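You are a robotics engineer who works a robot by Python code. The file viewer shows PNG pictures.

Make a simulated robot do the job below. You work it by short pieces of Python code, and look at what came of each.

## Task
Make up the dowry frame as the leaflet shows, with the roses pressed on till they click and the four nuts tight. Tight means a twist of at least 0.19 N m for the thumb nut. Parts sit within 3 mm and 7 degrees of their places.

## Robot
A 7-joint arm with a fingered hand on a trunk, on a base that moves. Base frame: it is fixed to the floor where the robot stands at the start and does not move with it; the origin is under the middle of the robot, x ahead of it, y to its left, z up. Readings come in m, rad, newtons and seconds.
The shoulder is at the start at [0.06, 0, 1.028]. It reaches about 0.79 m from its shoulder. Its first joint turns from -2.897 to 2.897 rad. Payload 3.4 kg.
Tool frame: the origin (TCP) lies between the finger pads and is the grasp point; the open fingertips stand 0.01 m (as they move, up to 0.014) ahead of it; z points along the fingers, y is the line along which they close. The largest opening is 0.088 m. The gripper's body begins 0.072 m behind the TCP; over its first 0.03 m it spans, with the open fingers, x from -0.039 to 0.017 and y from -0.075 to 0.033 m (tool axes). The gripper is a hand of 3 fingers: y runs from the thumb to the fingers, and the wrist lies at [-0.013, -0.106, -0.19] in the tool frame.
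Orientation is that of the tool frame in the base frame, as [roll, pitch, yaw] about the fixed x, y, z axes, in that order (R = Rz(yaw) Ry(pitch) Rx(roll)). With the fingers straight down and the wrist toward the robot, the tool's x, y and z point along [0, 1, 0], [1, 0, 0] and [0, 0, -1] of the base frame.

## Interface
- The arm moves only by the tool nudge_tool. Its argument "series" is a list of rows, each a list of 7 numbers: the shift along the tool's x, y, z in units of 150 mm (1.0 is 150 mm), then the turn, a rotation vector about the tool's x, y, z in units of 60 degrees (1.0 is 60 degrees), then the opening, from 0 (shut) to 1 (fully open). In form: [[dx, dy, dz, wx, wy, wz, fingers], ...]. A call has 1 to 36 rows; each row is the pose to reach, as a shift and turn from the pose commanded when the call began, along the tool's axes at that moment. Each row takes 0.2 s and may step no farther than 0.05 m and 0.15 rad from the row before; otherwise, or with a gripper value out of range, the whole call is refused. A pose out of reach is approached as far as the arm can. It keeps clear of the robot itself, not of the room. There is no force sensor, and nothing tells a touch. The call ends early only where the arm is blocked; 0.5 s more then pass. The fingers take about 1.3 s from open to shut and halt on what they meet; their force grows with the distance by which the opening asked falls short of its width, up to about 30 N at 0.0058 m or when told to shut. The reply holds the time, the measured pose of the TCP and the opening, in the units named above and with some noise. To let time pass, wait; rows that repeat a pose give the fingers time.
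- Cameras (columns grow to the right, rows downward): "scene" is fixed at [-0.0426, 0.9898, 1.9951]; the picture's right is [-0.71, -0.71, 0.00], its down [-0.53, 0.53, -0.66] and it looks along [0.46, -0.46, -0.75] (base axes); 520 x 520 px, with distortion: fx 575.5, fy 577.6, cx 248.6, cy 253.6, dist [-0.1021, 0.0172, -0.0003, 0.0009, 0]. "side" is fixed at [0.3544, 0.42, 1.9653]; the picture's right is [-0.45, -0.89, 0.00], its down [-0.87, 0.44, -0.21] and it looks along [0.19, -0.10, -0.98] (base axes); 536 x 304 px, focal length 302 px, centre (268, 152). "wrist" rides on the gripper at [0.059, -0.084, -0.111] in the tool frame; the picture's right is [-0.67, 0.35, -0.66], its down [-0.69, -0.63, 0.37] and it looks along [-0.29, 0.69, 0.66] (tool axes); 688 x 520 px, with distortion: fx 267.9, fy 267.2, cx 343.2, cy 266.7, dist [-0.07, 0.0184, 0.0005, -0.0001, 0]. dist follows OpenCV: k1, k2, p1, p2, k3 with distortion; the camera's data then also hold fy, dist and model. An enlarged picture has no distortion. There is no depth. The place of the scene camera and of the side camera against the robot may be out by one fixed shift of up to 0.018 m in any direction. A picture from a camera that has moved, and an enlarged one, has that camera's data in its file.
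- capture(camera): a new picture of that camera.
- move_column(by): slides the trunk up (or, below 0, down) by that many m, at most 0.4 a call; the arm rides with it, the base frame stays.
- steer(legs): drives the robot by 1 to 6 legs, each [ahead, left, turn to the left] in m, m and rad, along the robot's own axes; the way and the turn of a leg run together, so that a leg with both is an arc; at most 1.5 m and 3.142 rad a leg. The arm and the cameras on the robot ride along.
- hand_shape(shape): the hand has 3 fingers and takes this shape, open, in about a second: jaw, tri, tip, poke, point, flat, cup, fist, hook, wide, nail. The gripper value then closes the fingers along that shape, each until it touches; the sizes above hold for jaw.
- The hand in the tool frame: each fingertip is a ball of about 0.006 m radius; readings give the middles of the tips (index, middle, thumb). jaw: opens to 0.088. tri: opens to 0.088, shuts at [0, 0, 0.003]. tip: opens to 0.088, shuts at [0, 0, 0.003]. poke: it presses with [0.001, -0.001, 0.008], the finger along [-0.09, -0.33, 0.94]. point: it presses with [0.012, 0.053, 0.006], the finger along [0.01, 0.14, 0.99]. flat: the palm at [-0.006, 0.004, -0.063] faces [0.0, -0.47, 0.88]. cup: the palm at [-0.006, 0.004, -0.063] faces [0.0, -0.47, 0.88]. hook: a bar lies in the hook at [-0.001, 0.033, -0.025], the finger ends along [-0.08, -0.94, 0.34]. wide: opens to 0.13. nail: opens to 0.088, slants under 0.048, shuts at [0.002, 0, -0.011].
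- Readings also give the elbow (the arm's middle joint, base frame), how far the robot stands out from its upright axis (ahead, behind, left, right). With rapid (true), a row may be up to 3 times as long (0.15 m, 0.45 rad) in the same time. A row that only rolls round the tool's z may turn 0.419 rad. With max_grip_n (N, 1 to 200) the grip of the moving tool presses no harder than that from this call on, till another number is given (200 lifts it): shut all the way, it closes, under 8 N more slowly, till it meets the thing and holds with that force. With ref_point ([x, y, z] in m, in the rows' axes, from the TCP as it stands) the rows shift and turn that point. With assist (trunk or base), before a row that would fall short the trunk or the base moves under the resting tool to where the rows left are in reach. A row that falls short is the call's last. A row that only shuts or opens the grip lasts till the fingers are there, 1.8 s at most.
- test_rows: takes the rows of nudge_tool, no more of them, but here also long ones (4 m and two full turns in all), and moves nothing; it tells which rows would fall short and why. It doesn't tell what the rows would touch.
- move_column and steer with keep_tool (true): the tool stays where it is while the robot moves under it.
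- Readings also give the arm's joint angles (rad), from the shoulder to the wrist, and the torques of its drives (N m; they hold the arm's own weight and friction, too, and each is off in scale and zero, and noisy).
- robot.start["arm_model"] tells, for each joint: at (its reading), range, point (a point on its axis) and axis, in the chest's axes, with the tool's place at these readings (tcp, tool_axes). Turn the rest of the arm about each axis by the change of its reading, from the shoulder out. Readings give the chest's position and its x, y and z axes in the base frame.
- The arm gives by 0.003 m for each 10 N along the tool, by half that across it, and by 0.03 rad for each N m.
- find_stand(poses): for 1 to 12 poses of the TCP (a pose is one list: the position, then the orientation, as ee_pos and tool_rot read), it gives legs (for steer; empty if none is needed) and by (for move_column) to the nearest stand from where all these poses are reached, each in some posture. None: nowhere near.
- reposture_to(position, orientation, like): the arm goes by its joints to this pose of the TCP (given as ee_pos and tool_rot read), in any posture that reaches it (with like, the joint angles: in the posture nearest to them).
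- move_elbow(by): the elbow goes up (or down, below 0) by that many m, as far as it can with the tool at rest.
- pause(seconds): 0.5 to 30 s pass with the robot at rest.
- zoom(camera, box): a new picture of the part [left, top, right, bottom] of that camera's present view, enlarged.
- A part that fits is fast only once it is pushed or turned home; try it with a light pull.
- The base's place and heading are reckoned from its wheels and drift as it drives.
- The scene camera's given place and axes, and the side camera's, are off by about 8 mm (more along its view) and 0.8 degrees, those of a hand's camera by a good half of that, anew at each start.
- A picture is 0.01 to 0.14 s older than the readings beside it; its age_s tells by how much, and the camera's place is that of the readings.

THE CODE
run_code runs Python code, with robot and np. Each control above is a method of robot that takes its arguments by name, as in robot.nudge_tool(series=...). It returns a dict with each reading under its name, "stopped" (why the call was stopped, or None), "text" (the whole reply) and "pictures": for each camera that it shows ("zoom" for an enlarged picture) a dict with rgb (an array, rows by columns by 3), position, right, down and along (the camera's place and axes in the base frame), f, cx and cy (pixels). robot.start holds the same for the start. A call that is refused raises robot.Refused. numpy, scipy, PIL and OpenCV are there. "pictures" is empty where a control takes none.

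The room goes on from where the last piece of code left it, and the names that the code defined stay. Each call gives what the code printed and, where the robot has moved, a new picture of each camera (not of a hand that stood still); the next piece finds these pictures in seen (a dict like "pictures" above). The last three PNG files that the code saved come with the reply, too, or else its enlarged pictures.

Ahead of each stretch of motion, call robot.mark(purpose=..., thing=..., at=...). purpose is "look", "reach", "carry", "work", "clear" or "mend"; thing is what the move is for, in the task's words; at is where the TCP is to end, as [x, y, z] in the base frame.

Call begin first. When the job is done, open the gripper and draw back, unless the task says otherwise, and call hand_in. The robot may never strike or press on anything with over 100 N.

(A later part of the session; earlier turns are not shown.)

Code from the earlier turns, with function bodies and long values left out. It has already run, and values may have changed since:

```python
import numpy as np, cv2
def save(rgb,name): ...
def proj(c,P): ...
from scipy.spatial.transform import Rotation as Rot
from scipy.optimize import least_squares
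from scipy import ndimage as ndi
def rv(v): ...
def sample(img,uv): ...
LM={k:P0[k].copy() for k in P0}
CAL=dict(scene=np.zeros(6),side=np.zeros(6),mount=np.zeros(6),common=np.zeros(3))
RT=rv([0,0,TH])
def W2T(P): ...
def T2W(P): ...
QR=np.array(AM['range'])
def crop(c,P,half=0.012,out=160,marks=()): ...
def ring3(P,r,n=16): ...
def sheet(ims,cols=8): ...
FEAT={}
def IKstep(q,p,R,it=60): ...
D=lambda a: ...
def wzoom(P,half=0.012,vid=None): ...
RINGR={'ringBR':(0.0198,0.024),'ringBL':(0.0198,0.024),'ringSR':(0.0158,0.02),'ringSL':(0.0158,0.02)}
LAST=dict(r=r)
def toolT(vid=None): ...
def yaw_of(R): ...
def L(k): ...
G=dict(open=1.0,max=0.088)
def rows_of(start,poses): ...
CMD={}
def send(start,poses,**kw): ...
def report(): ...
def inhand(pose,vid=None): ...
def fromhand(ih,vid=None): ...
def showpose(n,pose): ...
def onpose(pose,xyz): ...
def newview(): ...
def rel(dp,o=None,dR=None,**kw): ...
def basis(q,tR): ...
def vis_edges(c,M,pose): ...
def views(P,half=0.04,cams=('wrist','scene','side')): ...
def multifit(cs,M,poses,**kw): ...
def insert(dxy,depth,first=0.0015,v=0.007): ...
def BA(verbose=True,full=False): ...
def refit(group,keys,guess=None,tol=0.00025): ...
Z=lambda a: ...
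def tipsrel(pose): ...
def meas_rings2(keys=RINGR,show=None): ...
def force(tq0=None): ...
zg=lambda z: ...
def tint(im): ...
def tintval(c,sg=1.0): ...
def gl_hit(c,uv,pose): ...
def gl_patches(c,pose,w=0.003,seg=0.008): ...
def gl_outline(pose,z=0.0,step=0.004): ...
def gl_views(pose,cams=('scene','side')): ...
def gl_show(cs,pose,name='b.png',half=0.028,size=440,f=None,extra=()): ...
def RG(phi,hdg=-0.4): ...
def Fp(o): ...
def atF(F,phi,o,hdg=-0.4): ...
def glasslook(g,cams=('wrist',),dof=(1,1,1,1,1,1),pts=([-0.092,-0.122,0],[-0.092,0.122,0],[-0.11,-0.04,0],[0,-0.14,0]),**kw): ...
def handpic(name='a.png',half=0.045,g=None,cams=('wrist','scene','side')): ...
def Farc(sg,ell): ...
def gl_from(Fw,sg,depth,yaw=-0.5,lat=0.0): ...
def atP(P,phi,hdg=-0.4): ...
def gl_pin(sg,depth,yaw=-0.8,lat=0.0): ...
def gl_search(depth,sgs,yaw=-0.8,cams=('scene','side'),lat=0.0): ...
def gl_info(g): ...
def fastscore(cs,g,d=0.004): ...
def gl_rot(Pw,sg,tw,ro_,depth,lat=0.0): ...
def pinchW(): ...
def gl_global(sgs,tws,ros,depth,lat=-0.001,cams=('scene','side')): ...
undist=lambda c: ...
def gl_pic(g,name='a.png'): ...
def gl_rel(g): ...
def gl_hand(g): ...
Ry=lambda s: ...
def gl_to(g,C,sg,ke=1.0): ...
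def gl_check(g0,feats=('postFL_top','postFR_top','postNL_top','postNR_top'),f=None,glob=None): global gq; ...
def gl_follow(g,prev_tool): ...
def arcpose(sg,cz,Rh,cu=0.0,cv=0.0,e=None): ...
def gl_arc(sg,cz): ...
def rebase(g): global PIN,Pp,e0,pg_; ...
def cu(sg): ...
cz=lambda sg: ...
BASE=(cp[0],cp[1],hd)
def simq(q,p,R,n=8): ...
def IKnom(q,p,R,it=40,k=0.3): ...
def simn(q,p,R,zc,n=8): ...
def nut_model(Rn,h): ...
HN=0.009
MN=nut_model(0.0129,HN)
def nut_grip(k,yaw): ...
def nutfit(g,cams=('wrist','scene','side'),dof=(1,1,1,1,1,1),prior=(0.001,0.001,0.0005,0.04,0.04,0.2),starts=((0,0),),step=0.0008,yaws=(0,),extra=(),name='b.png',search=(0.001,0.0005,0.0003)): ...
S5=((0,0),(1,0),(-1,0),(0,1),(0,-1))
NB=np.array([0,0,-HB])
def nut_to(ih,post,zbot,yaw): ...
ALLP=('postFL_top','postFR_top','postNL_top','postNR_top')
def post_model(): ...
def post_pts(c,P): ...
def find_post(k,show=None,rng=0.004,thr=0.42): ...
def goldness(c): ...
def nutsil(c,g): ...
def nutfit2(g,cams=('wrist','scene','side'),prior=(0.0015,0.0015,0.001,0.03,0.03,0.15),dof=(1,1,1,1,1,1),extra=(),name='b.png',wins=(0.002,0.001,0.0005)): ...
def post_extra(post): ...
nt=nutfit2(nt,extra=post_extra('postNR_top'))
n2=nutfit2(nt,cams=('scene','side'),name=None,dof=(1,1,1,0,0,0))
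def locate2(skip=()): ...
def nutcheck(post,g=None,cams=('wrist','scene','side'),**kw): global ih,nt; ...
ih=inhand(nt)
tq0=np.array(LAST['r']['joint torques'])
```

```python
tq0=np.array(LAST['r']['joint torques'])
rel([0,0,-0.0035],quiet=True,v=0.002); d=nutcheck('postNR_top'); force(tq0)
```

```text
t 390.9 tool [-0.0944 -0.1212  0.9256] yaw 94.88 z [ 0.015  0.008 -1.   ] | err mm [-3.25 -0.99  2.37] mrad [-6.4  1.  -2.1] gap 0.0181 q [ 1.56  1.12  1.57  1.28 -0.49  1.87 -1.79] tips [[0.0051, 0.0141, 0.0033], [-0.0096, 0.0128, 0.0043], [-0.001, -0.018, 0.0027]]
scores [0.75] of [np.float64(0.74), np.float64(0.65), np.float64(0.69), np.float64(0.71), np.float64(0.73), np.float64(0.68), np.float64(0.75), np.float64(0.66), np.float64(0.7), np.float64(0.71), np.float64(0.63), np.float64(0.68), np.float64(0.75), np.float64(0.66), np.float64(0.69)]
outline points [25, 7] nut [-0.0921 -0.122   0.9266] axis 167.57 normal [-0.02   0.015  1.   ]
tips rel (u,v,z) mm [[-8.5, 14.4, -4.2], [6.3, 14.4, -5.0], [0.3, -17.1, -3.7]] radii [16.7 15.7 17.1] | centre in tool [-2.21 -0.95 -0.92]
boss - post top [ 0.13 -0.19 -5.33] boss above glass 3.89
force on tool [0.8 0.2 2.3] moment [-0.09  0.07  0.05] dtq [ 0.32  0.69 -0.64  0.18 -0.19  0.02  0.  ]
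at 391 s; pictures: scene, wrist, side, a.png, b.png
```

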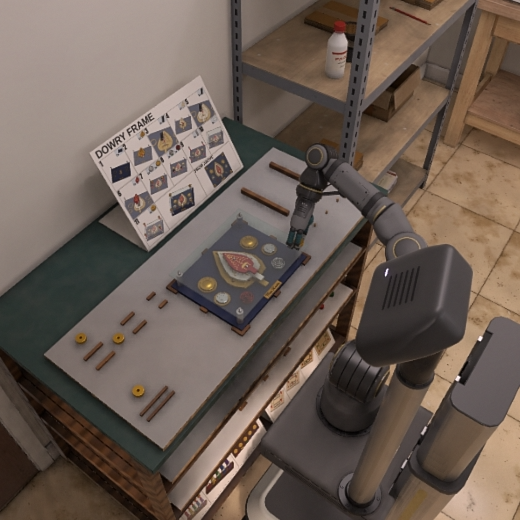

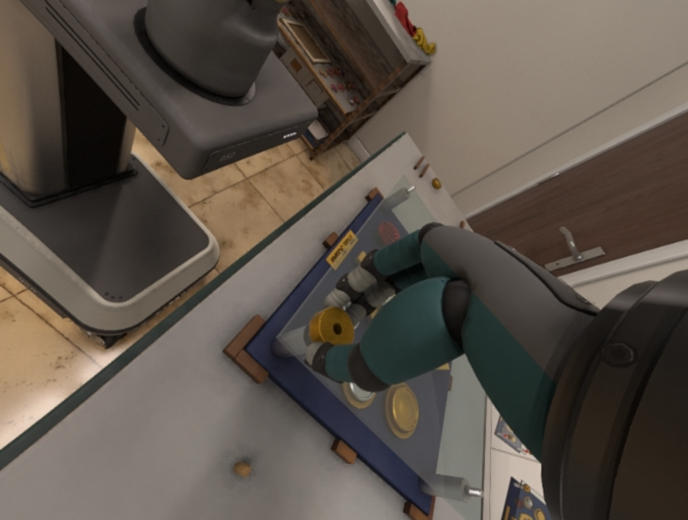

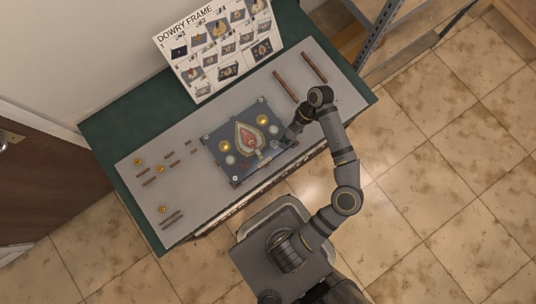

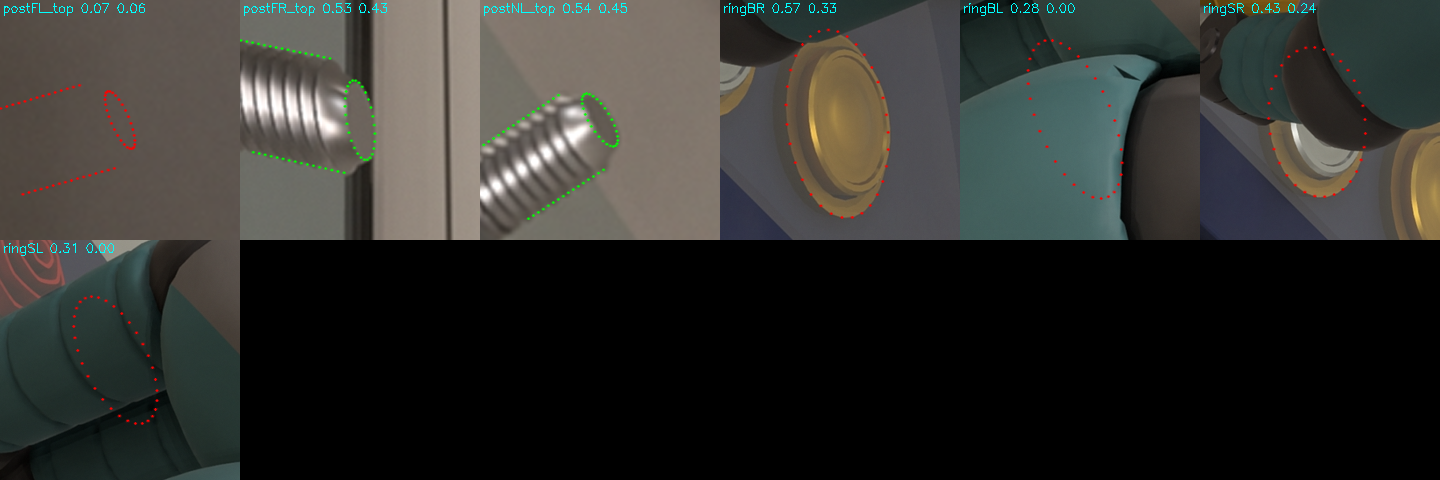

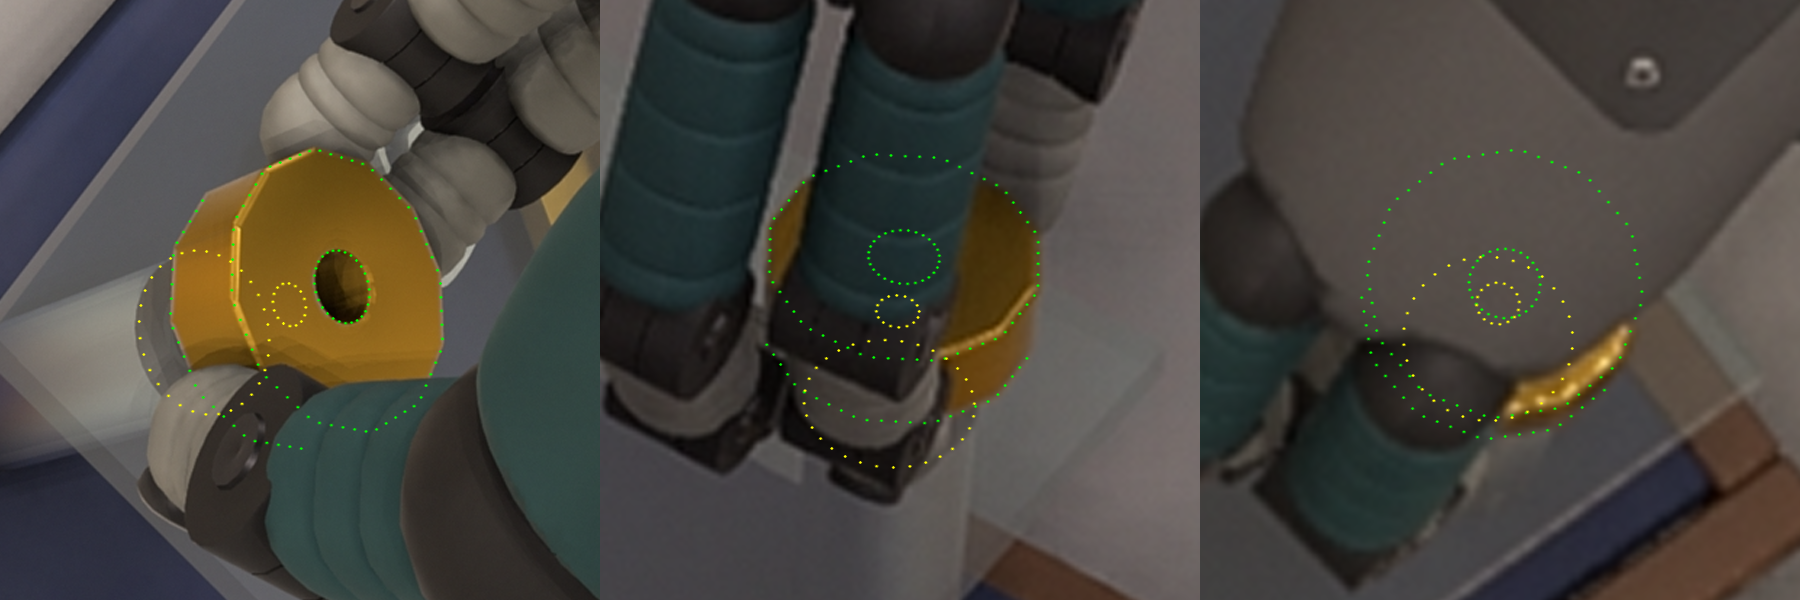

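```python
def kinerr(q,R): return basis(q,RT@R)@CAL['kin']
def spin_rows(post,yaw1,z0,z1,o,w=0.145,NC=(-0.002,-0.0009),e0=None,ramp=2.0,blend=4,o_first=None):
    "poses (command frame) that keep tool point NC on the post's axis while the yaw goes to yaw1; z0,z1: true TCP heights"
    p,R=toolT(); y0=yaw_of(CMD['R']); y0+=360*round((G.get('yaw',y0)-y0)/360); q=np.array(LAST['r']['joint angles']); k0=kinerr(q,R)
    e0=(p-CMD['p']) if e0 is None else e0; er0=Rot.from_matrix(R@CMD['R'].T).as_rotvec(); S=abs(np.radians(yaw1-y0))/w
    for N in range(1,200):
        t=np.arange(N)+0.5; sp=np.minimum(1,np.minimum(t+0.3,N-t+0.3)/ramp)
        if sp.sum()>=S-1e-6: break
    ss=np.cumsum(sp)/sp.sum(); cpz=W2T(np.array(LAST['r']['chest position']))[2]; out=[]; Qs=[]; ax=L(post)[:2]; NC3=np.r_[NC,0]
    d0=None
    for i,s in enumerate(np.r_[0,ss]):
        Rd=D(y0+s*(yaw1-y0)); pd=np.r_[ax,z0+s*(z1-z0)]-Rd@NC3
        if i:
            Rb=rv([0,0,BASE[2]]); q,_=IKstep(q,Rb.T@(pd-[BASE[0],BASE[1],cpz]),Rb.T@Rd)
        dk=kinerr(q,Rd)-k0; pc=pd-e0-RT.T@dk[:3]; Rc=rv(-er0-RT.T@dk[3:])@Rd
        if i==0: d0=CMD['p']-pc; dR0=Rot.from_matrix(Rd.T@CMD['R']@Rc.T@Rd).as_rotvec(); continue
        b=max(0,1-i/blend); out.append((pc+b*d0,Rd@rv(b*dR0)@Rd.T@Rc,o)); Qs.append(q)
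    G['yaw_next']=yaw1; return out,np.array(Qs),d0
def run_spin(ps,**kw):
    st=(CMD['p'].copy(),CMD['R'],G['open']); t=robot.test_rows(series=rows_of(st,ps[:36]))['text']
    if 'every row is in reach' not in t: raise RuntimeError(t)
    r=send(st,ps,**kw); G['yaw']=G['yaw_next']; return r
def rows_of(start,poses):
    p0,R0=start[:2]; out=[]; prev=np.zeros(3)
    for p,R,o in poses:
        w=Rot.from_matrix(R0.T@R).as_rotvec(); a=np.linalg.norm(w)
        if a>1e-6:
            w2=w*(1-2*np.pi/a)
            if np.linalg.norm(w2-prev)<np.linalg.norm(w-prev): w=w2
        prev=w; out.append([*map(float,R0.T@(p-p0)/0.15),*map(float,w/(np.pi/3)),float(o)])
    return out
G['yaw']=95; p,R=toolT(); e=p-CMD['p']; e[2]=0.0012
ps,Qs,d0=spin_rows('postNR_top',-162,p[2]-0.0012,p[2]-0.002,0.0,e0=e,w=0.143,blend=6); print(len(ps),d0*1000); print(Qs[::4].round(2))
print(np.array([(w_[0]-np.r_[L('postNR_top')[:2],0.925]+w_[1]@[-0.002,-0.0009,0])*1000 for w_ in ps[::4]]).round(1))
print(robot.test_rows(series=rows_of((CMD['p'],CMD['R'],0),ps[:36]))['text'])
```

```text
33 [-0.3315534   0.04747462  0.03021223]
[[ 1.59  1.11  1.56  1.3  -0.49  1.84 -1.75]
 [ 1.85  1.02  1.59  1.55 -0.39  1.46 -1.36]
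 [ 2.13  0.85  1.66  1.83 -0.33  1.04 -0.96]
 [ 2.44  0.55  1.82  2.07 -0.26  0.67 -0.49]
 [ 2.86  0.3   2.26  2.18 -0.46  0.54  0.32]
 [ 2.86  0.18  2.41  2.14 -0.8   0.79  1.22]
 [ 2.86 -0.06  2.44  1.94 -0.67  1.11  1.66]
 [ 2.86 -0.36  2.32  1.67 -0.37  1.4   1.91]
 [ 2.86 -0.68  2.05  1.44  0.02  1.66  2.02]]
[[ 3.   1.  -1.7]
 [ 3.3  1.  -1.8]
 [ 3.4  1.  -1.9]
 [ 3.4  1.2 -1.8]
 [ 3.5  1.3 -1.9]
 [ 3.5  1.4 -2. ]
 [ 3.4  1.4 -2.1]
 [ 3.4  1.3 -2.1]
 [ 3.5  1.3 -2.1]]
every row is in reach
fingertips at the last pose, as now bent (base frame): [[0.546, 0.219, 0.919], [0.54, 0.233, 0.918], [0.572, 0.239, 0.92]]
at 391 s; pictures: scene, wrist, side
```

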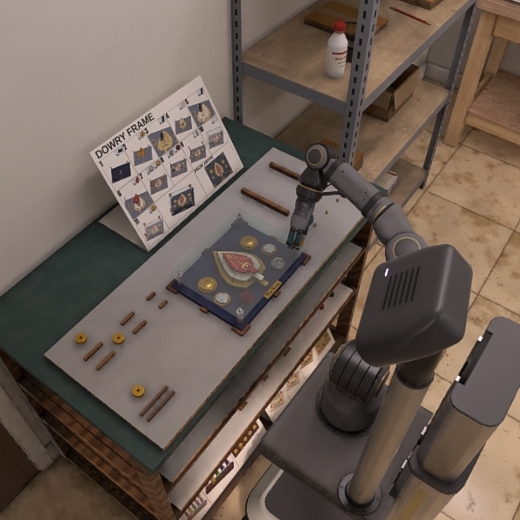

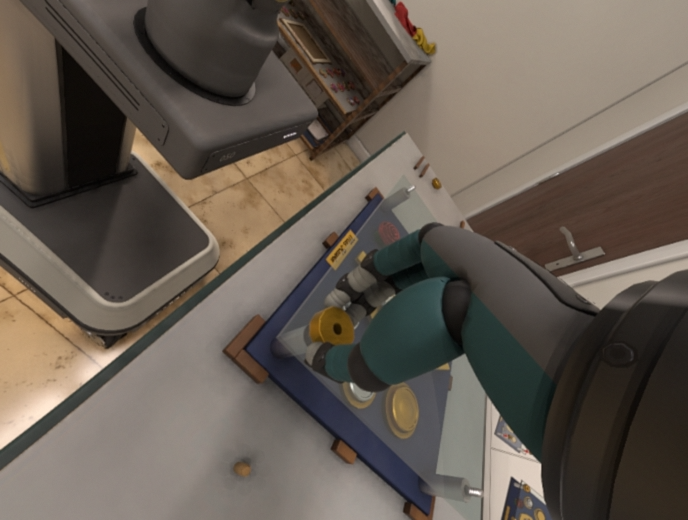

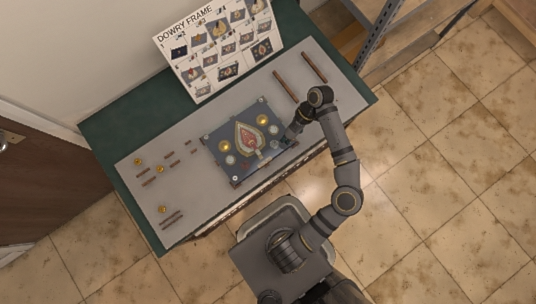

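```python
print('true - reading',(T2W(toolT()[0])-np.array(LAST['r']['ee_pos']))*1000)
robot.mark(purpose='work',thing='thumb nut',at=list(T2W(np.r_[L('postNR_top')[:2],0.922])))
ps,Qs,d0=spin_rows('postNR_top',-35,p[2]-0.0012,p[2]-0.0016,0.0,e0=e,w=0.143,blend=6); run_spin(ps); newview()
def nut_on(post,ztop,yaw): return T2W(np.r_[L(post)[:2],ztop]),RT@Z(yaw)
ny=np.degrees(np.arctan2(*(RT.T@nt[1])[[1,0],0]))-130
d=nutcheck('postNR_top',g=nut_on('postNR_top',0.9262,ny)); print('true - reading',(T2W(toolT()[0])-np.array(LAST['r']['ee_pos']))*1000,LAST['r']['elbow'])
```

```text
true - reading [-2.54798195 -1.60230975  0.21166622]
t 395.1 tool [-0.0902 -0.12    0.9243] yaw -35.03 z [ 0.007  0.004 -1.   ] | err mm [-3.56 -0.53  1.16] mrad [-0.9 -3.1 -3.8] gap 0.0169 q [ 2.83  0.31  2.23  2.18 -0.42  0.53  0.24] tips [[0.0051, 0.0141, 0.0033], [-0.0098, 0.0141, 0.0045], [0.0011, -0.0177, 0.0026]]
scores [0.71] of [np.float64(0.71), np.float64(0.71), np.float64(0.7), np.float64(0.71), np.float64(0.7), np.float64(0.7), np.float64(0.71), np.float64(0.64), np.float64(0.7), np.float64(0.71), np.float64(0.66), np.float64(0.7), np.float64(0.71), np.float64(0.67), np.float64(0.7)]
outline points [5, 0] nut [-0.0919 -0.1219  0.9261] axis 40.16 normal [ 0.027 -0.012  1.   ]
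tips rel (u,v,z) mm [[16.2, -2.0, -5.1], [7.7, -14.2, -6.4], [-12.1, 12.9, -4.5]] radii [16.3 16.2 17.7] | centre in tool [-2.51 -0.33 -1.87]
boss - post top [-0.22  0.22 -5.76] boss above glass 3.45
true - reading [-1.4400594  -3.47597259 -0.8050647 ] [0.1744, 0.3697, 1.2012]
at 395 s; pictures: scene, wrist, side, a.png, b.png
```

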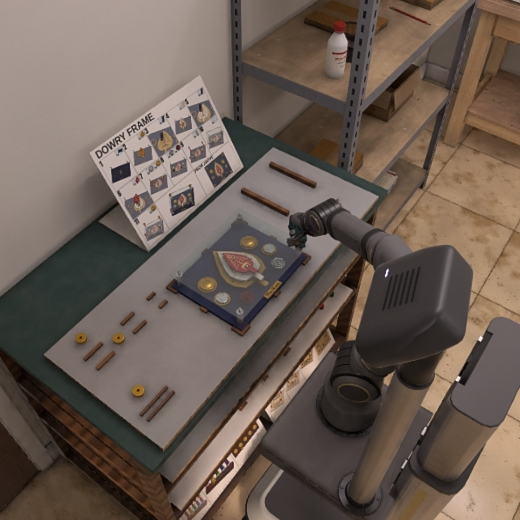

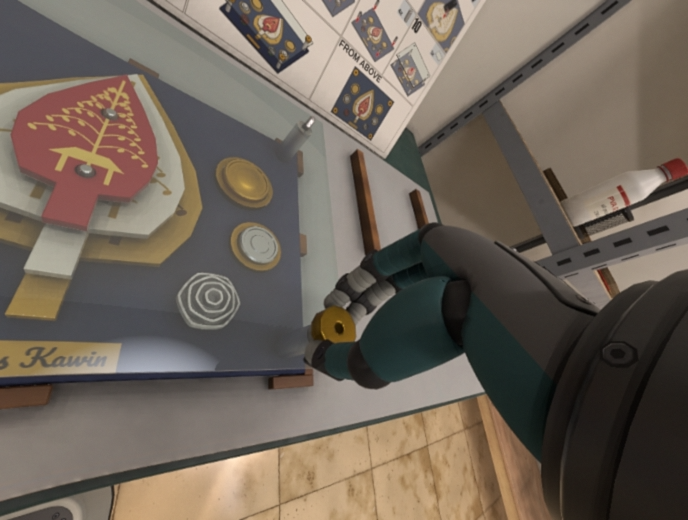

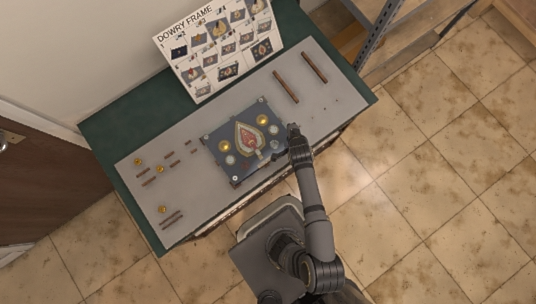

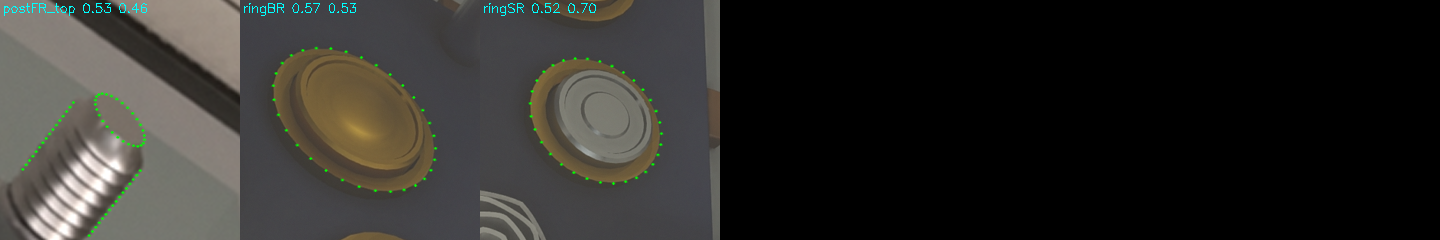

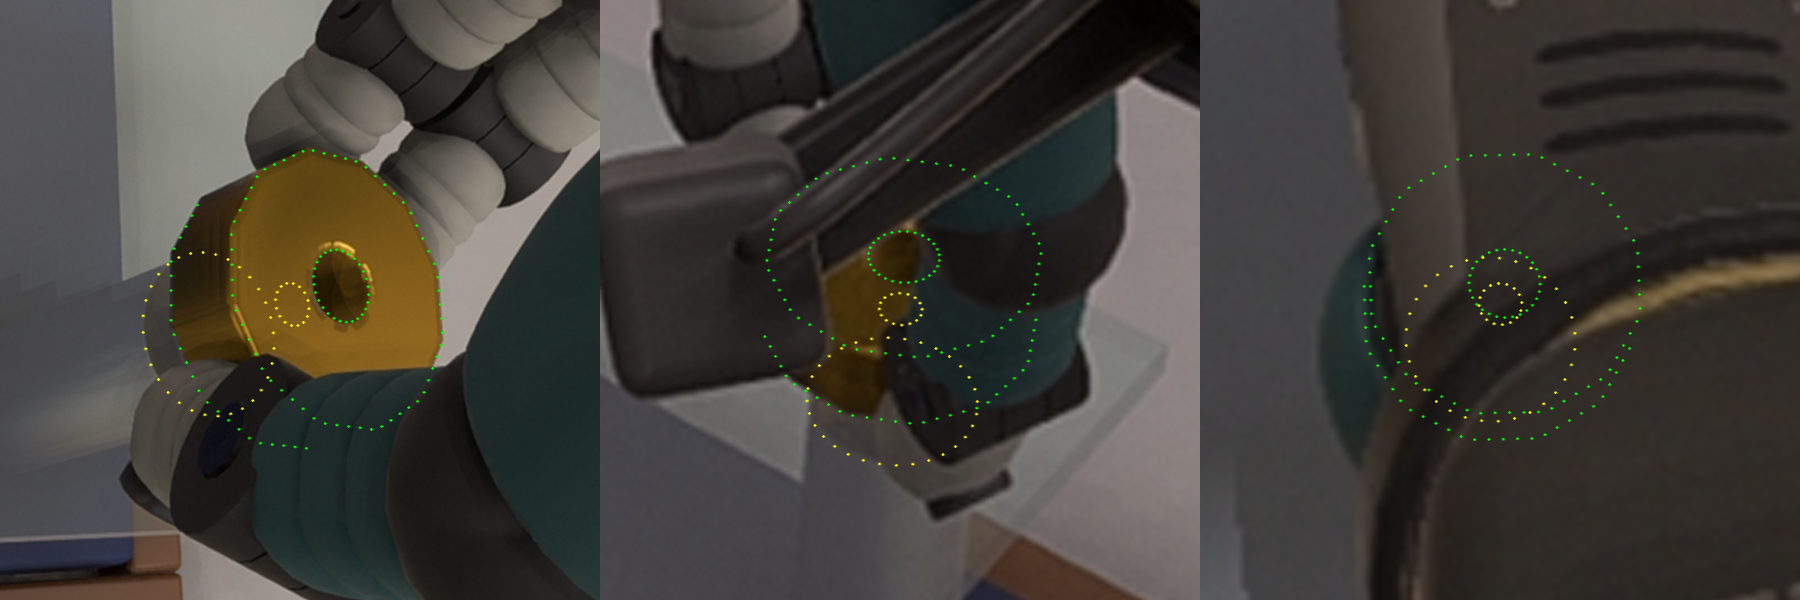

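```python
p,R=toolT(); e=p-CMD['p']
ps,Qs,d0=spin_rows('postNR_top',-165,p[2]+0.0003,p[2]+0.0001,0.0,e0=e,w=0.143,blend=6,NC=(-0.0021,-0.0007)); print(Qs[::3].round(2)); run_spin(ps); newview()
ny=np.degrees(np.arctan2(*(RT.T@nt[1])[[1,0],0]))-130
d=nutcheck('postNR_top',g=nut_on('postNR_top',0.9257,ny)); print(LAST['r']['elbow'])
```

```text
[[ 2.86  0.31  2.27  2.18 -0.47  0.54  0.33]
 [ 2.86  0.24  2.38  2.16 -0.78  0.71  1.03]
 [ 2.86  0.09  2.44  2.06 -0.78  0.93  1.44]
 [ 2.86 -0.1   2.43  1.9  -0.63  1.16  1.71]
 [ 2.86 -0.32  2.34  1.71 -0.41  1.37  1.89]
 [ 2.86 -0.58  2.14  1.5  -0.1   1.59  2.  ]]
t 399.2 tool [-0.0911 -0.1221  0.9229] yaw -164.81 z [-0.004 -0.005 -1.   ] | err mm [-2.48  1.59 -0.45] mrad [-5.9  1.1  1. ] gap 0.0174 q [ 2.84 -0.76  1.96  1.4   0.1   1.71  2.  ] tips [[0.0057, 0.0154, 0.0023], [-0.0103, 0.0146, 0.0044], [0.0001, -0.0175, 0.0032]]
scores [0.75] of [np.float64(0.73), np.float64(0.58), np.float64(0.75), np.float64(0.73), np.float64(0.63), np.float64(0.73), np.float64(0.46), np.float64(0.51), np.float64(0.42), np.float64(0.73), np.float64(0.65), np.float64(0.73), np.float64(0.28), np.float64(0.48), np.float64(0.29)]
outline points [13, 4] nut [-0.091  -0.1209  0.926 ] axis -88.95 normal [-0.007 -0.     1.   ]
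tips rel (u,v,z) mm [[-13.4, -10.7, -5.3], [-16.9, 4.9, -7.5], [16.8, 3.3, -6.4]] radii [17.2 17.6 17.2] | centre in tool [-1.1  -0.35 -3.1 ]
boss - post top [ 1.12  1.04 -5.88] boss above glass 3.34
[0.3977, 0.4754, 1.1274]
at 399 s; pictures: scene, wrist, side, a.png, b.png
```

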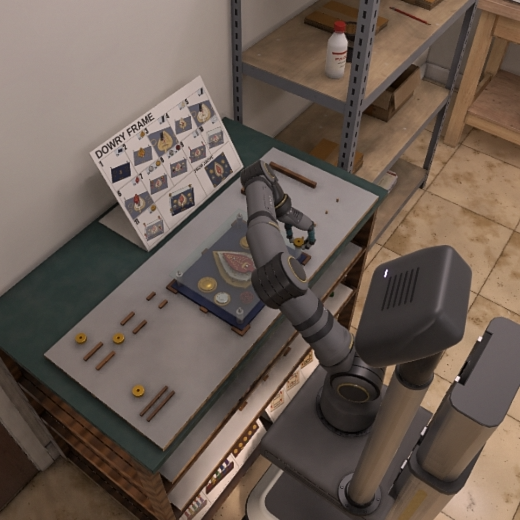

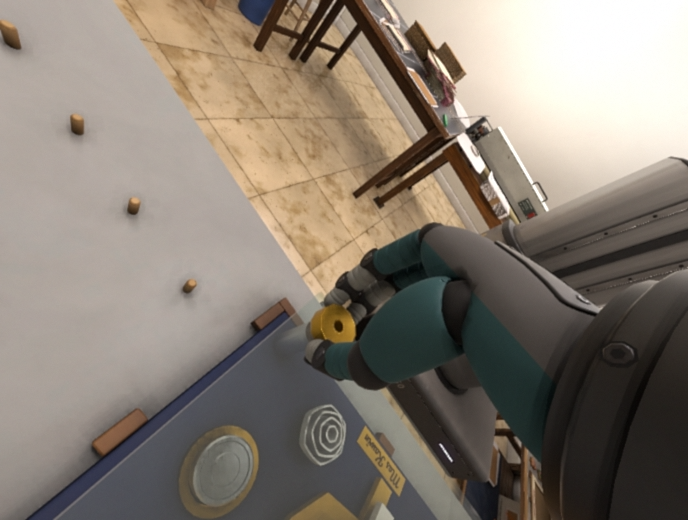

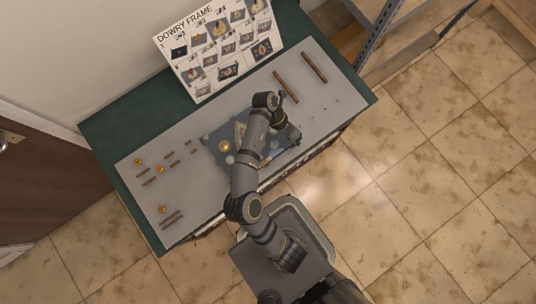

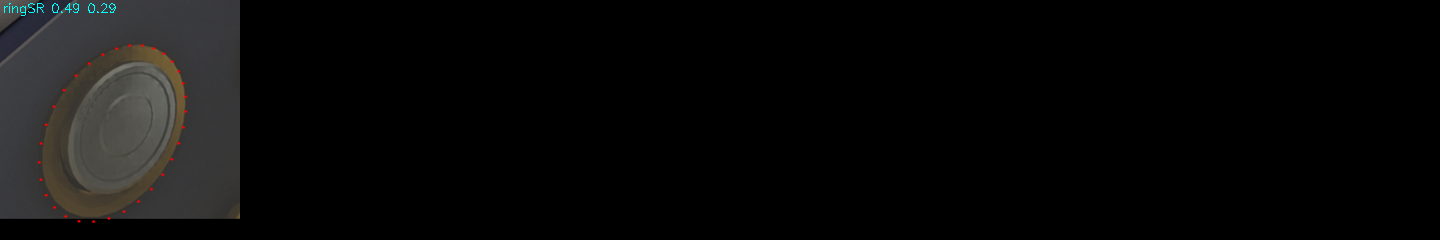

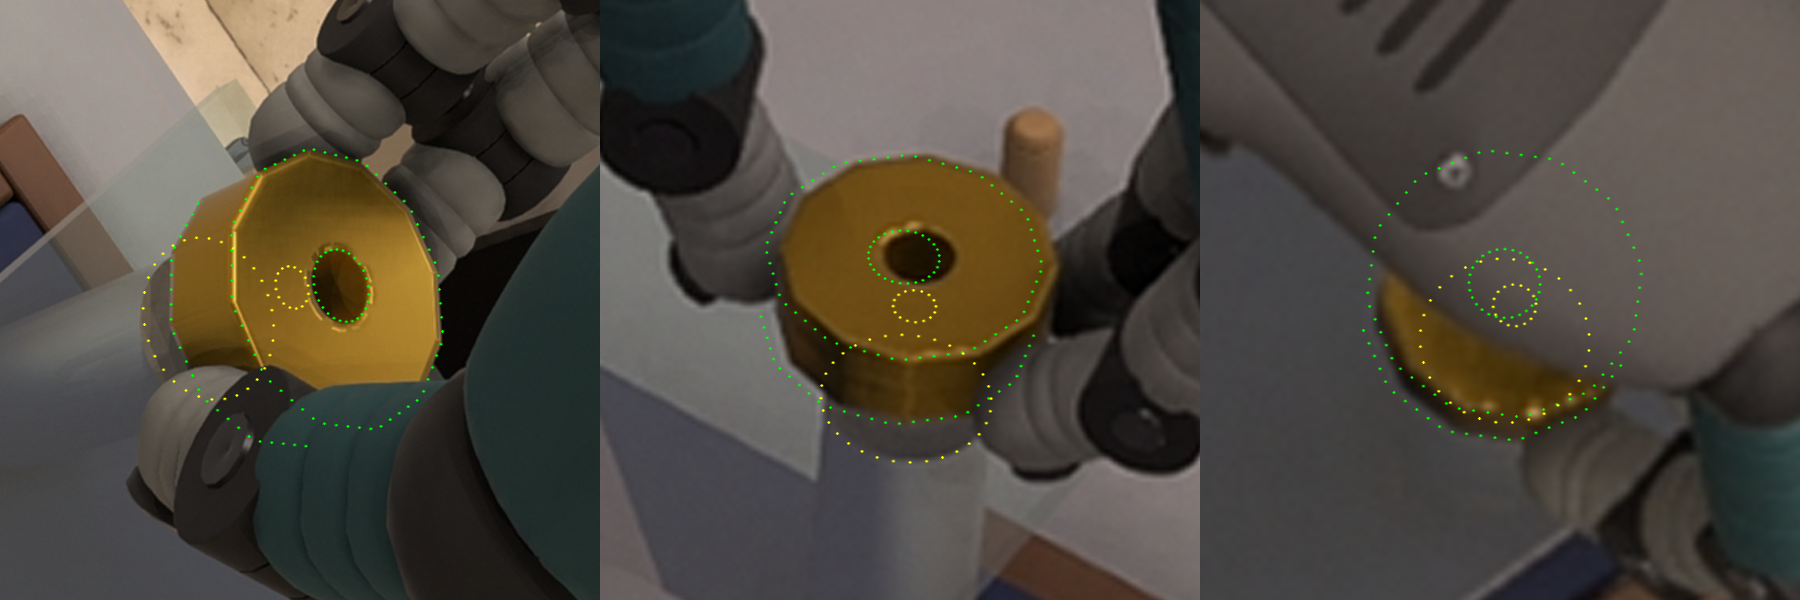

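```python
def nut_height(post,z0,cams=('scene',),name='b.png',yaws=range(0,30,5)):
    g=nut_on(post,z0,0); cs=[c for c in views(g[0]-[0,0,0.005],0.022,cams) if c is not None]
    f=multifit(cs,MN,[nut_on(post,z0+dz,y) for y in yaws for dz in(-0.0006,0.0006)],search=(0.0008,0.0004,0.0003),dof=(1,1,1,0,0,1),prior=[0.00005,0.00005,0.002,0.01,0.01,0.2]); showpose('nut',f)
    if name: save(sheet([crop(c,f[0]-[0,0,0.006],0.022,600,[(f[0]+vis_edges(c,MN,f)[0]@f[1].T,(0,255,0))]) for c in cs],len(cs)),name)
    return f
def nut_inhand(post,z0,name='a.png'):
    "nut in the tool frame, from the wrist picture alone"
    c=wzoom(nut_on(post,z0,0)[0]-[0,0,0.005],0.022)
    f=multifit([c],MN,[(nut_on(post,z0,y)[0]+RT@[a*0.0012,b*0.0012,0],nut_on(post,z0,y)[1]) for y in(0,10,20) for a,b in S5],search=(0.001,0.0005,0.0003),dof=(1,1,1,0,0,1),prior=[0.002,0.002,0.002,0.01,0.01,0.2]); h=inhand(f)
    if name: save(crop(c,f[0]-[0,0,0.006],0.028,600,[(f[0]+vis_edges(c,MN,f)[0]@f[1].T,(0,255,0))]),name)
    yw=np.degrees(np.arctan2(*(RT.T@f[1])[[1,0],0]))%30; print('nut in tool',(h[0]*1000).round(2),'nut yaw mod 30',round(yw,1)); return h,f
f=nut_height('postNR_top',0.9258); h,_=nut_inhand('postNR_top',W2T(f[0])[2])
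```

```text
scores [0.92] of [np.float64(0.92), np.float64(0.92), np.float64(0.92), np.float64(0.92), np.float64(0.92), np.float64(0.92), np.float64(0.9), np.float64(0.88), np.float64(0.92), np.float64(0.92), np.float64(0.92), np.float64(0.92)]
nut [-0.0921 -0.122   0.9257] axis 0.46 normal [0. 0. 1.]
scores [0.74] of [np.float64(0.73), np.float64(0.73), np.float64(0.36), np.float64(0.73), np.float64(0.26), np.float64(0.74), np.float64(0.68), np.float64(0.25), np.float64(0.73), np.float64(0.32), np.float64(0.56), np.float64(0.71), np.float64(0.35), np.float64(0.7), np.float64(0.24)]
nut in tool [-1.77  0.48 -1.87] nut yaw mod 30 1.3
at 399 s; pictures: b.png, a.png
```

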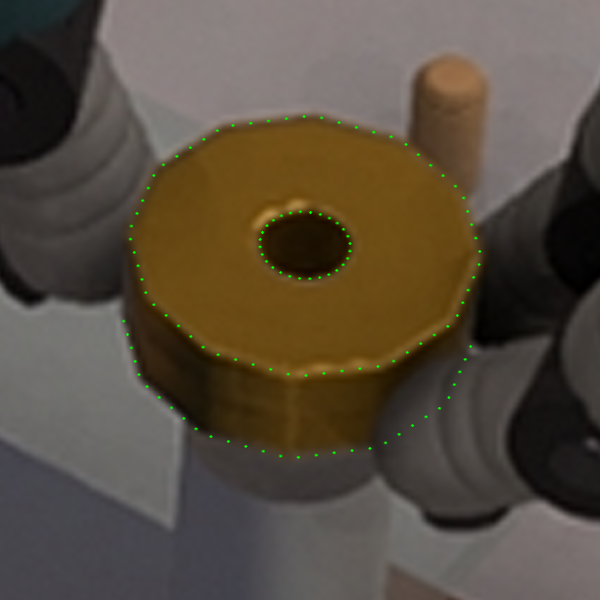

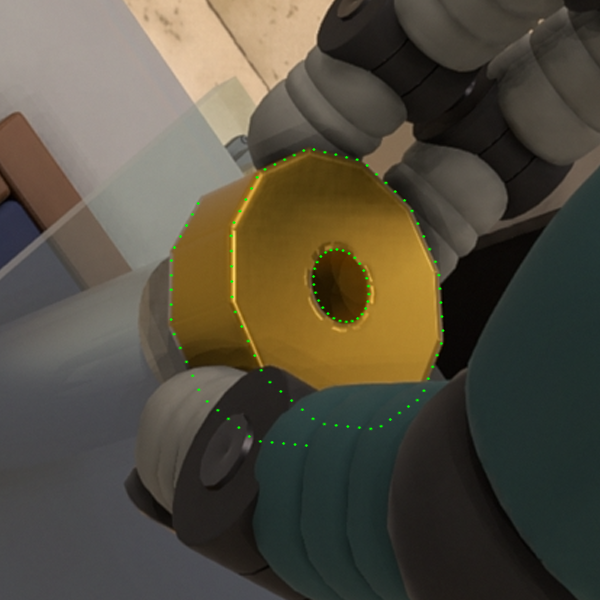

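```python
def simstrokes(q,post,yaws,y0,z=0.924,step=8,cpz=None):
    cpz=cpz or W2T(np.array(LAST['r']['chest position']))[2]; Rb=rv([0,0,BASE[2]]); P=Rb.T@(np.r_[L(post)[:2],z]-[BASE[0],BASE[1],cpz])
    for y1 in yaws:
        Q=[];E=[]
        for y in np.linspace(y0,y1,int(abs(y1-y0)/step)+2)[1:]: q,e=IKstep(q,P,Rb.T@D(y)); Q.append(q);E.append(e)
        Q=np.array(Q); mg=np.minimum(Q-QR[:,0],QR[:,1]-Q).min(0); print(y0,'->',y1,'end',q.round(2),'margins',mg.round(2),'err',round(max(E)*1000,2),'max dq/dyaw',(np.abs(np.diff(Q,axis=0)).max()/np.radians(step)).round(1)); y0=y1
    return q
q=np.array(LAST['r']['joint angles'])
simstrokes(q,'postNR_top',[95,-165,95,-165,95,-165],-165)
print(); simstrokes(q,'postNR_top',[110,-190,110,-190,110,-190],-165)
```

```text
-165 -> 95 end [ 0.94  0.55  0.19  1.26  0.32  1.83 -2.41] margins [0.09 0.77 0.62 0.38 2.15 0.18 0.59] err 0.01 max dq/dyaw 2.7
95 -> -165 end [ 1.09  0.6   0.9   1.42 -0.75  1.94  2.68] margins [1.31 1.24 1.4  0.38 1.97 0.07 0.32] err 0.01 max dq/dyaw 2.1
-165 -> 95 end [ 0.93  0.55  0.18  1.26  0.33  1.83 -2.41] margins [1.15 1.22 1.31 0.38 1.97 0.12 0.42] err 0.01 max dq/dyaw 2.1
95 -> -165 end [ 1.08  0.59  0.89  1.42 -0.74  1.93  2.68] margins [1.34 1.24 1.43 0.38 1.98 0.07 0.32] err 0.01 max dq/dyaw 2.2
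-165 -> 95 end [ 0.93  0.55  0.17  1.26  0.33  1.83 -2.42] margins [1.19 1.23 1.35 0.38 1.97 0.13 0.43] err 0.01 max dq/dyaw 2.1
95 -> -165 end [ 1.08  0.59  0.88  1.42 -0.74  1.93  2.68] margins [1.35 1.24 1.44 0.38 1.98 0.08 0.33] err 0.01 max dq/dyaw 2.2

-165 -> 110 end [ 0.9   0.61  0.22  1.17  0.2   1.93 -2.59] margins [0.09 0.77 0.62 0.38 2.15 0.08 0.41] err 0.01 max dq/dyaw 2.7
110 -> -190 end [ 0.94  0.64  0.63  1.23 -0.48  2.01  2.96] margins [1.3  1.24 1.39 0.38 1.97 0.   0.05] err 4.15 max dq/dyaw 2.1
-190 -> 110 end [ 0.8   0.6   0.07  1.17  0.26  1.94 -2.64] margins [1.56 1.25 1.69 0.38 2.06 0.02 0.16] err 0.01 max dq/dyaw 2.2
110 -> -190 end [ 0.91  0.63  0.59  1.23 -0.46  2.01  2.94] margins [1.62 1.26 1.72 0.38 2.06 0.   0.06] err 1.83 max dq/dyaw 2.2
-190 -> 110 end [ 0.78  0.6   0.04  1.17  0.27  1.94 -2.65] margins [1.61 1.26 1.75 0.38 2.07 0.03 0.17] err 0.01 max dq/dyaw 2.2
110 -> -190 end [ 0.91  0.63  0.57  1.23 -0.45  2.01  2.94] margins [1.67 1.26 1.77 0.38 2.07 0.   0.06] err 0.94 max dq/dyaw 2.2
at 399 s; pictures: none, as the robot has not moved
```

```python
def err_by_nut(post,ztop,name='a.png'):
    h,f=nut_inhand(post,ztop,name); p,R=toolT(); pt=np.r_[L(post)[:2],ztop]-R@h[0]; e=pt-CMD['p']; print('true tool',pt.round(4),'err',(e*1000).round(2)); return e,pt,h
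def spin(ps,**kw):
    st=(CMD['p'].copy(),CMD['R'],G['open'])
    try: return send(st,ps,**kw)
    except robot.Refused as ex:
        print('refused:',ex); return send(st,ps,rapid=True,**kw)
zt=0.9257; e,pt,h=err_by_nut('postNR_top',zt,None)
ps,Qs,d0=spin_rows('postNR_top',100,zt+0.001,zt+0.001,0.42,e0=e,w=0.2,blend=3)
ps=[(CMD['p']+[0,0,0.0003],CMD['R'],0.42)]+ps
print(robot.test_rows(series=rows_of((CMD['p'],CMD['R'],0),ps[:36]))['text'][:60]); r=spin(ps); G['yaw']=100; newview(); locate2(('postNR_top',))
e,pt,h=err_by_nut('postNR_top',zt); f=nut_height('postNR_top',zt,cams=('scene','side'))
```

```text
scores [0.74] of [np.float64(0.73), np.float64(0.73), np.float64(0.38), np.float64(0.73), np.float64(0.25), np.float64(0.73), np.float64(0.74), np.float64(0.27), np.float64(0.74), np.float64(0.31), np.float64(0.57), np.float64(0.7), np.float64(0.34), np.float64(0.68), np.float64(0.23)]
nut in tool [-1.51  0.03 -2.37] nut yaw mod 30 1.5
true tool [-0.0916 -0.1234  0.9233] err [-3.03  0.26 -0.06]
every row is in reach
fingertips at the last pose, as now be
t 406.0 tool [-0.0945 -0.1222  0.9283] yaw 99.87 z [ 0.001  0.006 -1.   ] | err mm [-3.05 -0.39  1.81] mrad [-1.5 -1.8 -1.8] gap 0.0361 q [ 1.5   1.24  1.7   1.22 -0.64  2.   -1.76] tips [[0.0047, 0.0237, 0.0041], [-0.0089, 0.0252, 0.0032], [0.0006, -0.0251, 0.0016]]
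scores [0.92] of [np.float64(0.92), np.float64(0.86), np.float64(0.92), np.float64(0.86), np.float64(0.92), np.float64(0.84), np.float64(0.83), np.float64(0.88), np.float64(0.81), np.float64(0.78), np.float64(0.79), np.float64(0.8), np.float64(0.82), np.float64(0.8), np.float64(0.92)]
nut in tool [-2.52 -0.16  2.18] nut yaw mod 30 29.3
true tool [-0.0945 -0.1222  0.9279] err [-3.09 -0.42  1.37]
scores [0.47 0.3 ] of [np.float64(0.76), np.float64(0.75), np.float64(0.76), np.float64(0.75), np.float64(0.68), np.float64(0.7), np.float64(0.74), np.float64(0.76), np.float64(0.73), np.float64(0.76), np.float64(0.77), np.float64(0.77)]
nut [-0.092  -0.1219  0.9257] axis 29.33 normal [0. 0. 1.]
at 406 s; pictures: scene, wrist, side, a.png, b.png
```

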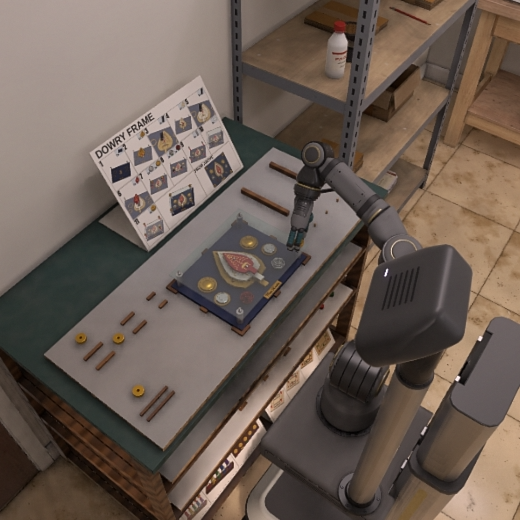

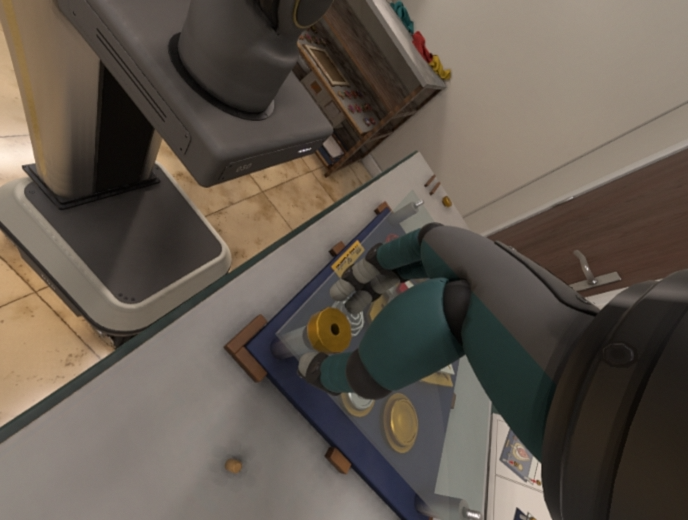

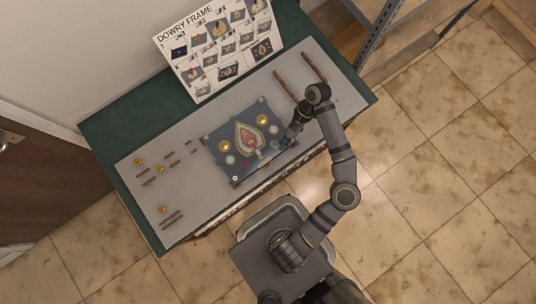

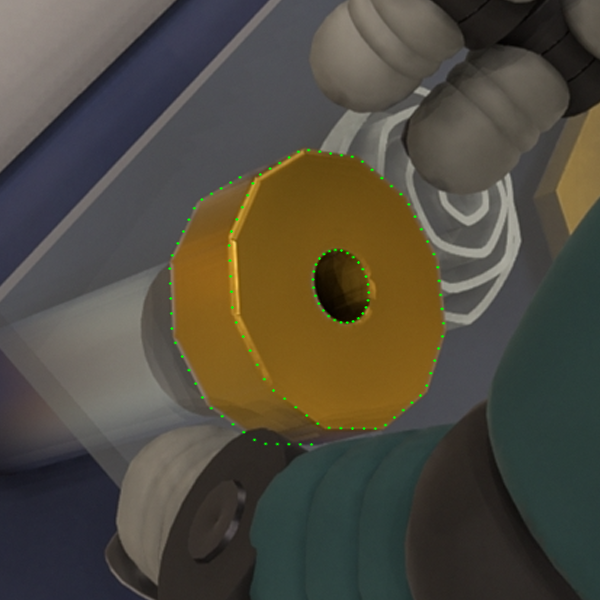

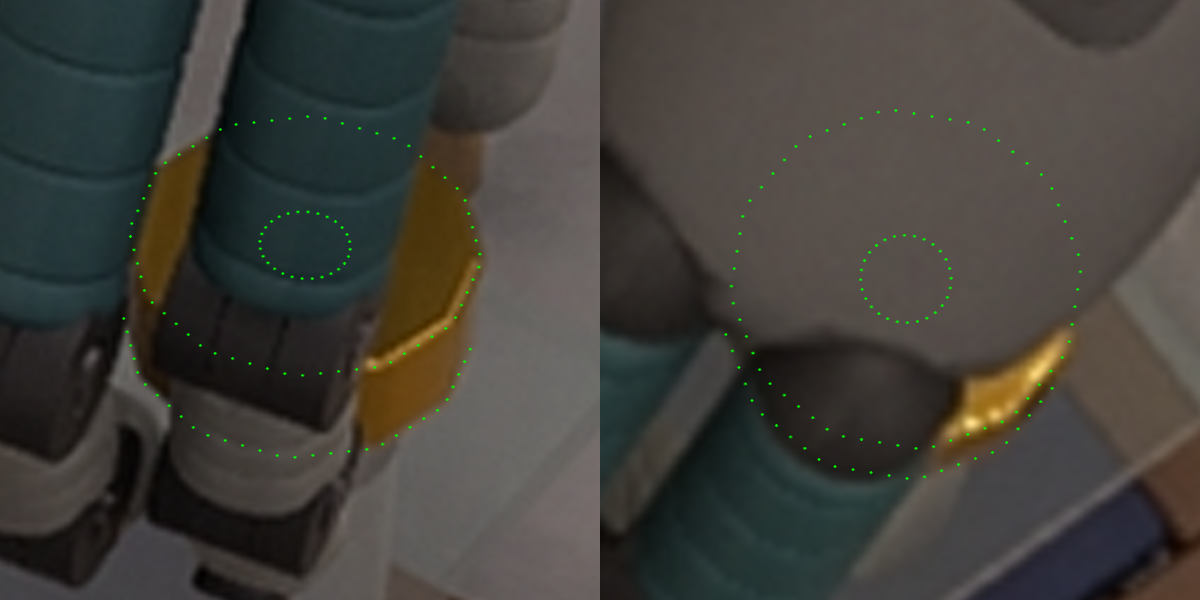

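```python
NCs=(-0.002,-0.0003)
def cw_stroke(post,y1,zt,e,grip=6,w=0.2,dz=0.0,depth=0.0008,pitch=0.001):
    "close on the nut, then turn to yaw y1"
    ps,Qs,d0=spin_rows(post,y1,zt-depth,zt-depth-pitch*(G['yaw']-y1)/360+dz,0.0,e0=e,w=w,blend=1e-6,NC=NCs); p1=CMD['p']-d0
    pre=[(p1,CMD['R'],0.36),(p1,CMD['R'],0.0)] if G['open']>0 else []
    t=robot.test_rows(series=rows_of((CMD['p'],CMD['R'],0),ps[:36]))['text']
    if 'every row is in reach' not in t: raise RuntimeError(t)
    r=spin(pre+ps,max_grip_n=grip); G['yaw']=y1; newview(); return r
def ccw_return(post,y1,zt,e,w=0.28,dz=0.0,up=0.001):
    ps,Qs,d0=spin_rows(post,y1,zt+up,zt+up+dz,0.42,e0=e,w=w,blend=3,NC=NCs); ps=[(CMD['p']+[0,0,0.0003],CMD['R'],0.42)]+ps
    t=robot.test_rows(series=rows_of((CMD['p'],CMD['R'],0),ps[:36]))['text']
    if 'every row is in reach' not in t: raise RuntimeError(t)
    r=spin(ps); G['yaw']=y1; newview(); return r
cw_stroke('postNR_top',-170,zt,e,dz=0.001); refit('board',list(RINGR)); report()
f=nut_height('postNR_top',zt-0.0007); zt=W2T(f[0])[2]; e,pt,h=err_by_nut('postNR_top',zt)
```

```text
board moved by 0.73 mm -> [-1.59  5.24 -1.28] n 5 res 9e-05
t 412.5 tool [-0.0903 -0.1242  0.9247] yaw -169.85 z [ 0.001 -0.006 -1.   ] | err mm [-2.46 -0.19  0.45] mrad [-6.   0.3 -2.3] gap 0.0194 q [ 2.86 -0.81  1.91  1.37  0.18  1.76  2.02] tips [[0.0051, 0.0145, 0.0038], [-0.0106, 0.0159, 0.003], [-0.0006, -0.0175, 0.0018]]
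scores [0.87] of [np.float64(0.86), np.float64(0.87), np.float64(0.86), np.float64(0.86), np.float64(0.87), np.float64(0.87), np.float64(0.87), np.float64(0.87), np.float64(0.86), np.float64(0.85), np.float64(0.85), np.float64(0.85)]
nut [-0.092  -0.122   0.9252] axis 5.84 normal [0. 0. 1.]
scores [0.74] of [np.float64(0.73), np.float64(0.69), np.float64(0.48), np.float64(0.59), np.float64(0.72), np.float64(0.72), np.float64(0.73), np.float64(0.49), np.float64(0.72), np.float64(0.74), np.float64(0.69), np.float64(0.63), np.float64(0.5), np.float64(0.65), np.float64(0.71)]
nut in tool [-2.55  0.75 -0.13] nut yaw mod 30 8.0
true tool [-0.0908 -0.1243  0.9251] err [-2.98 -0.33  0.89]
at 412 s; pictures: scene, wrist, side, b.png, a.png
```

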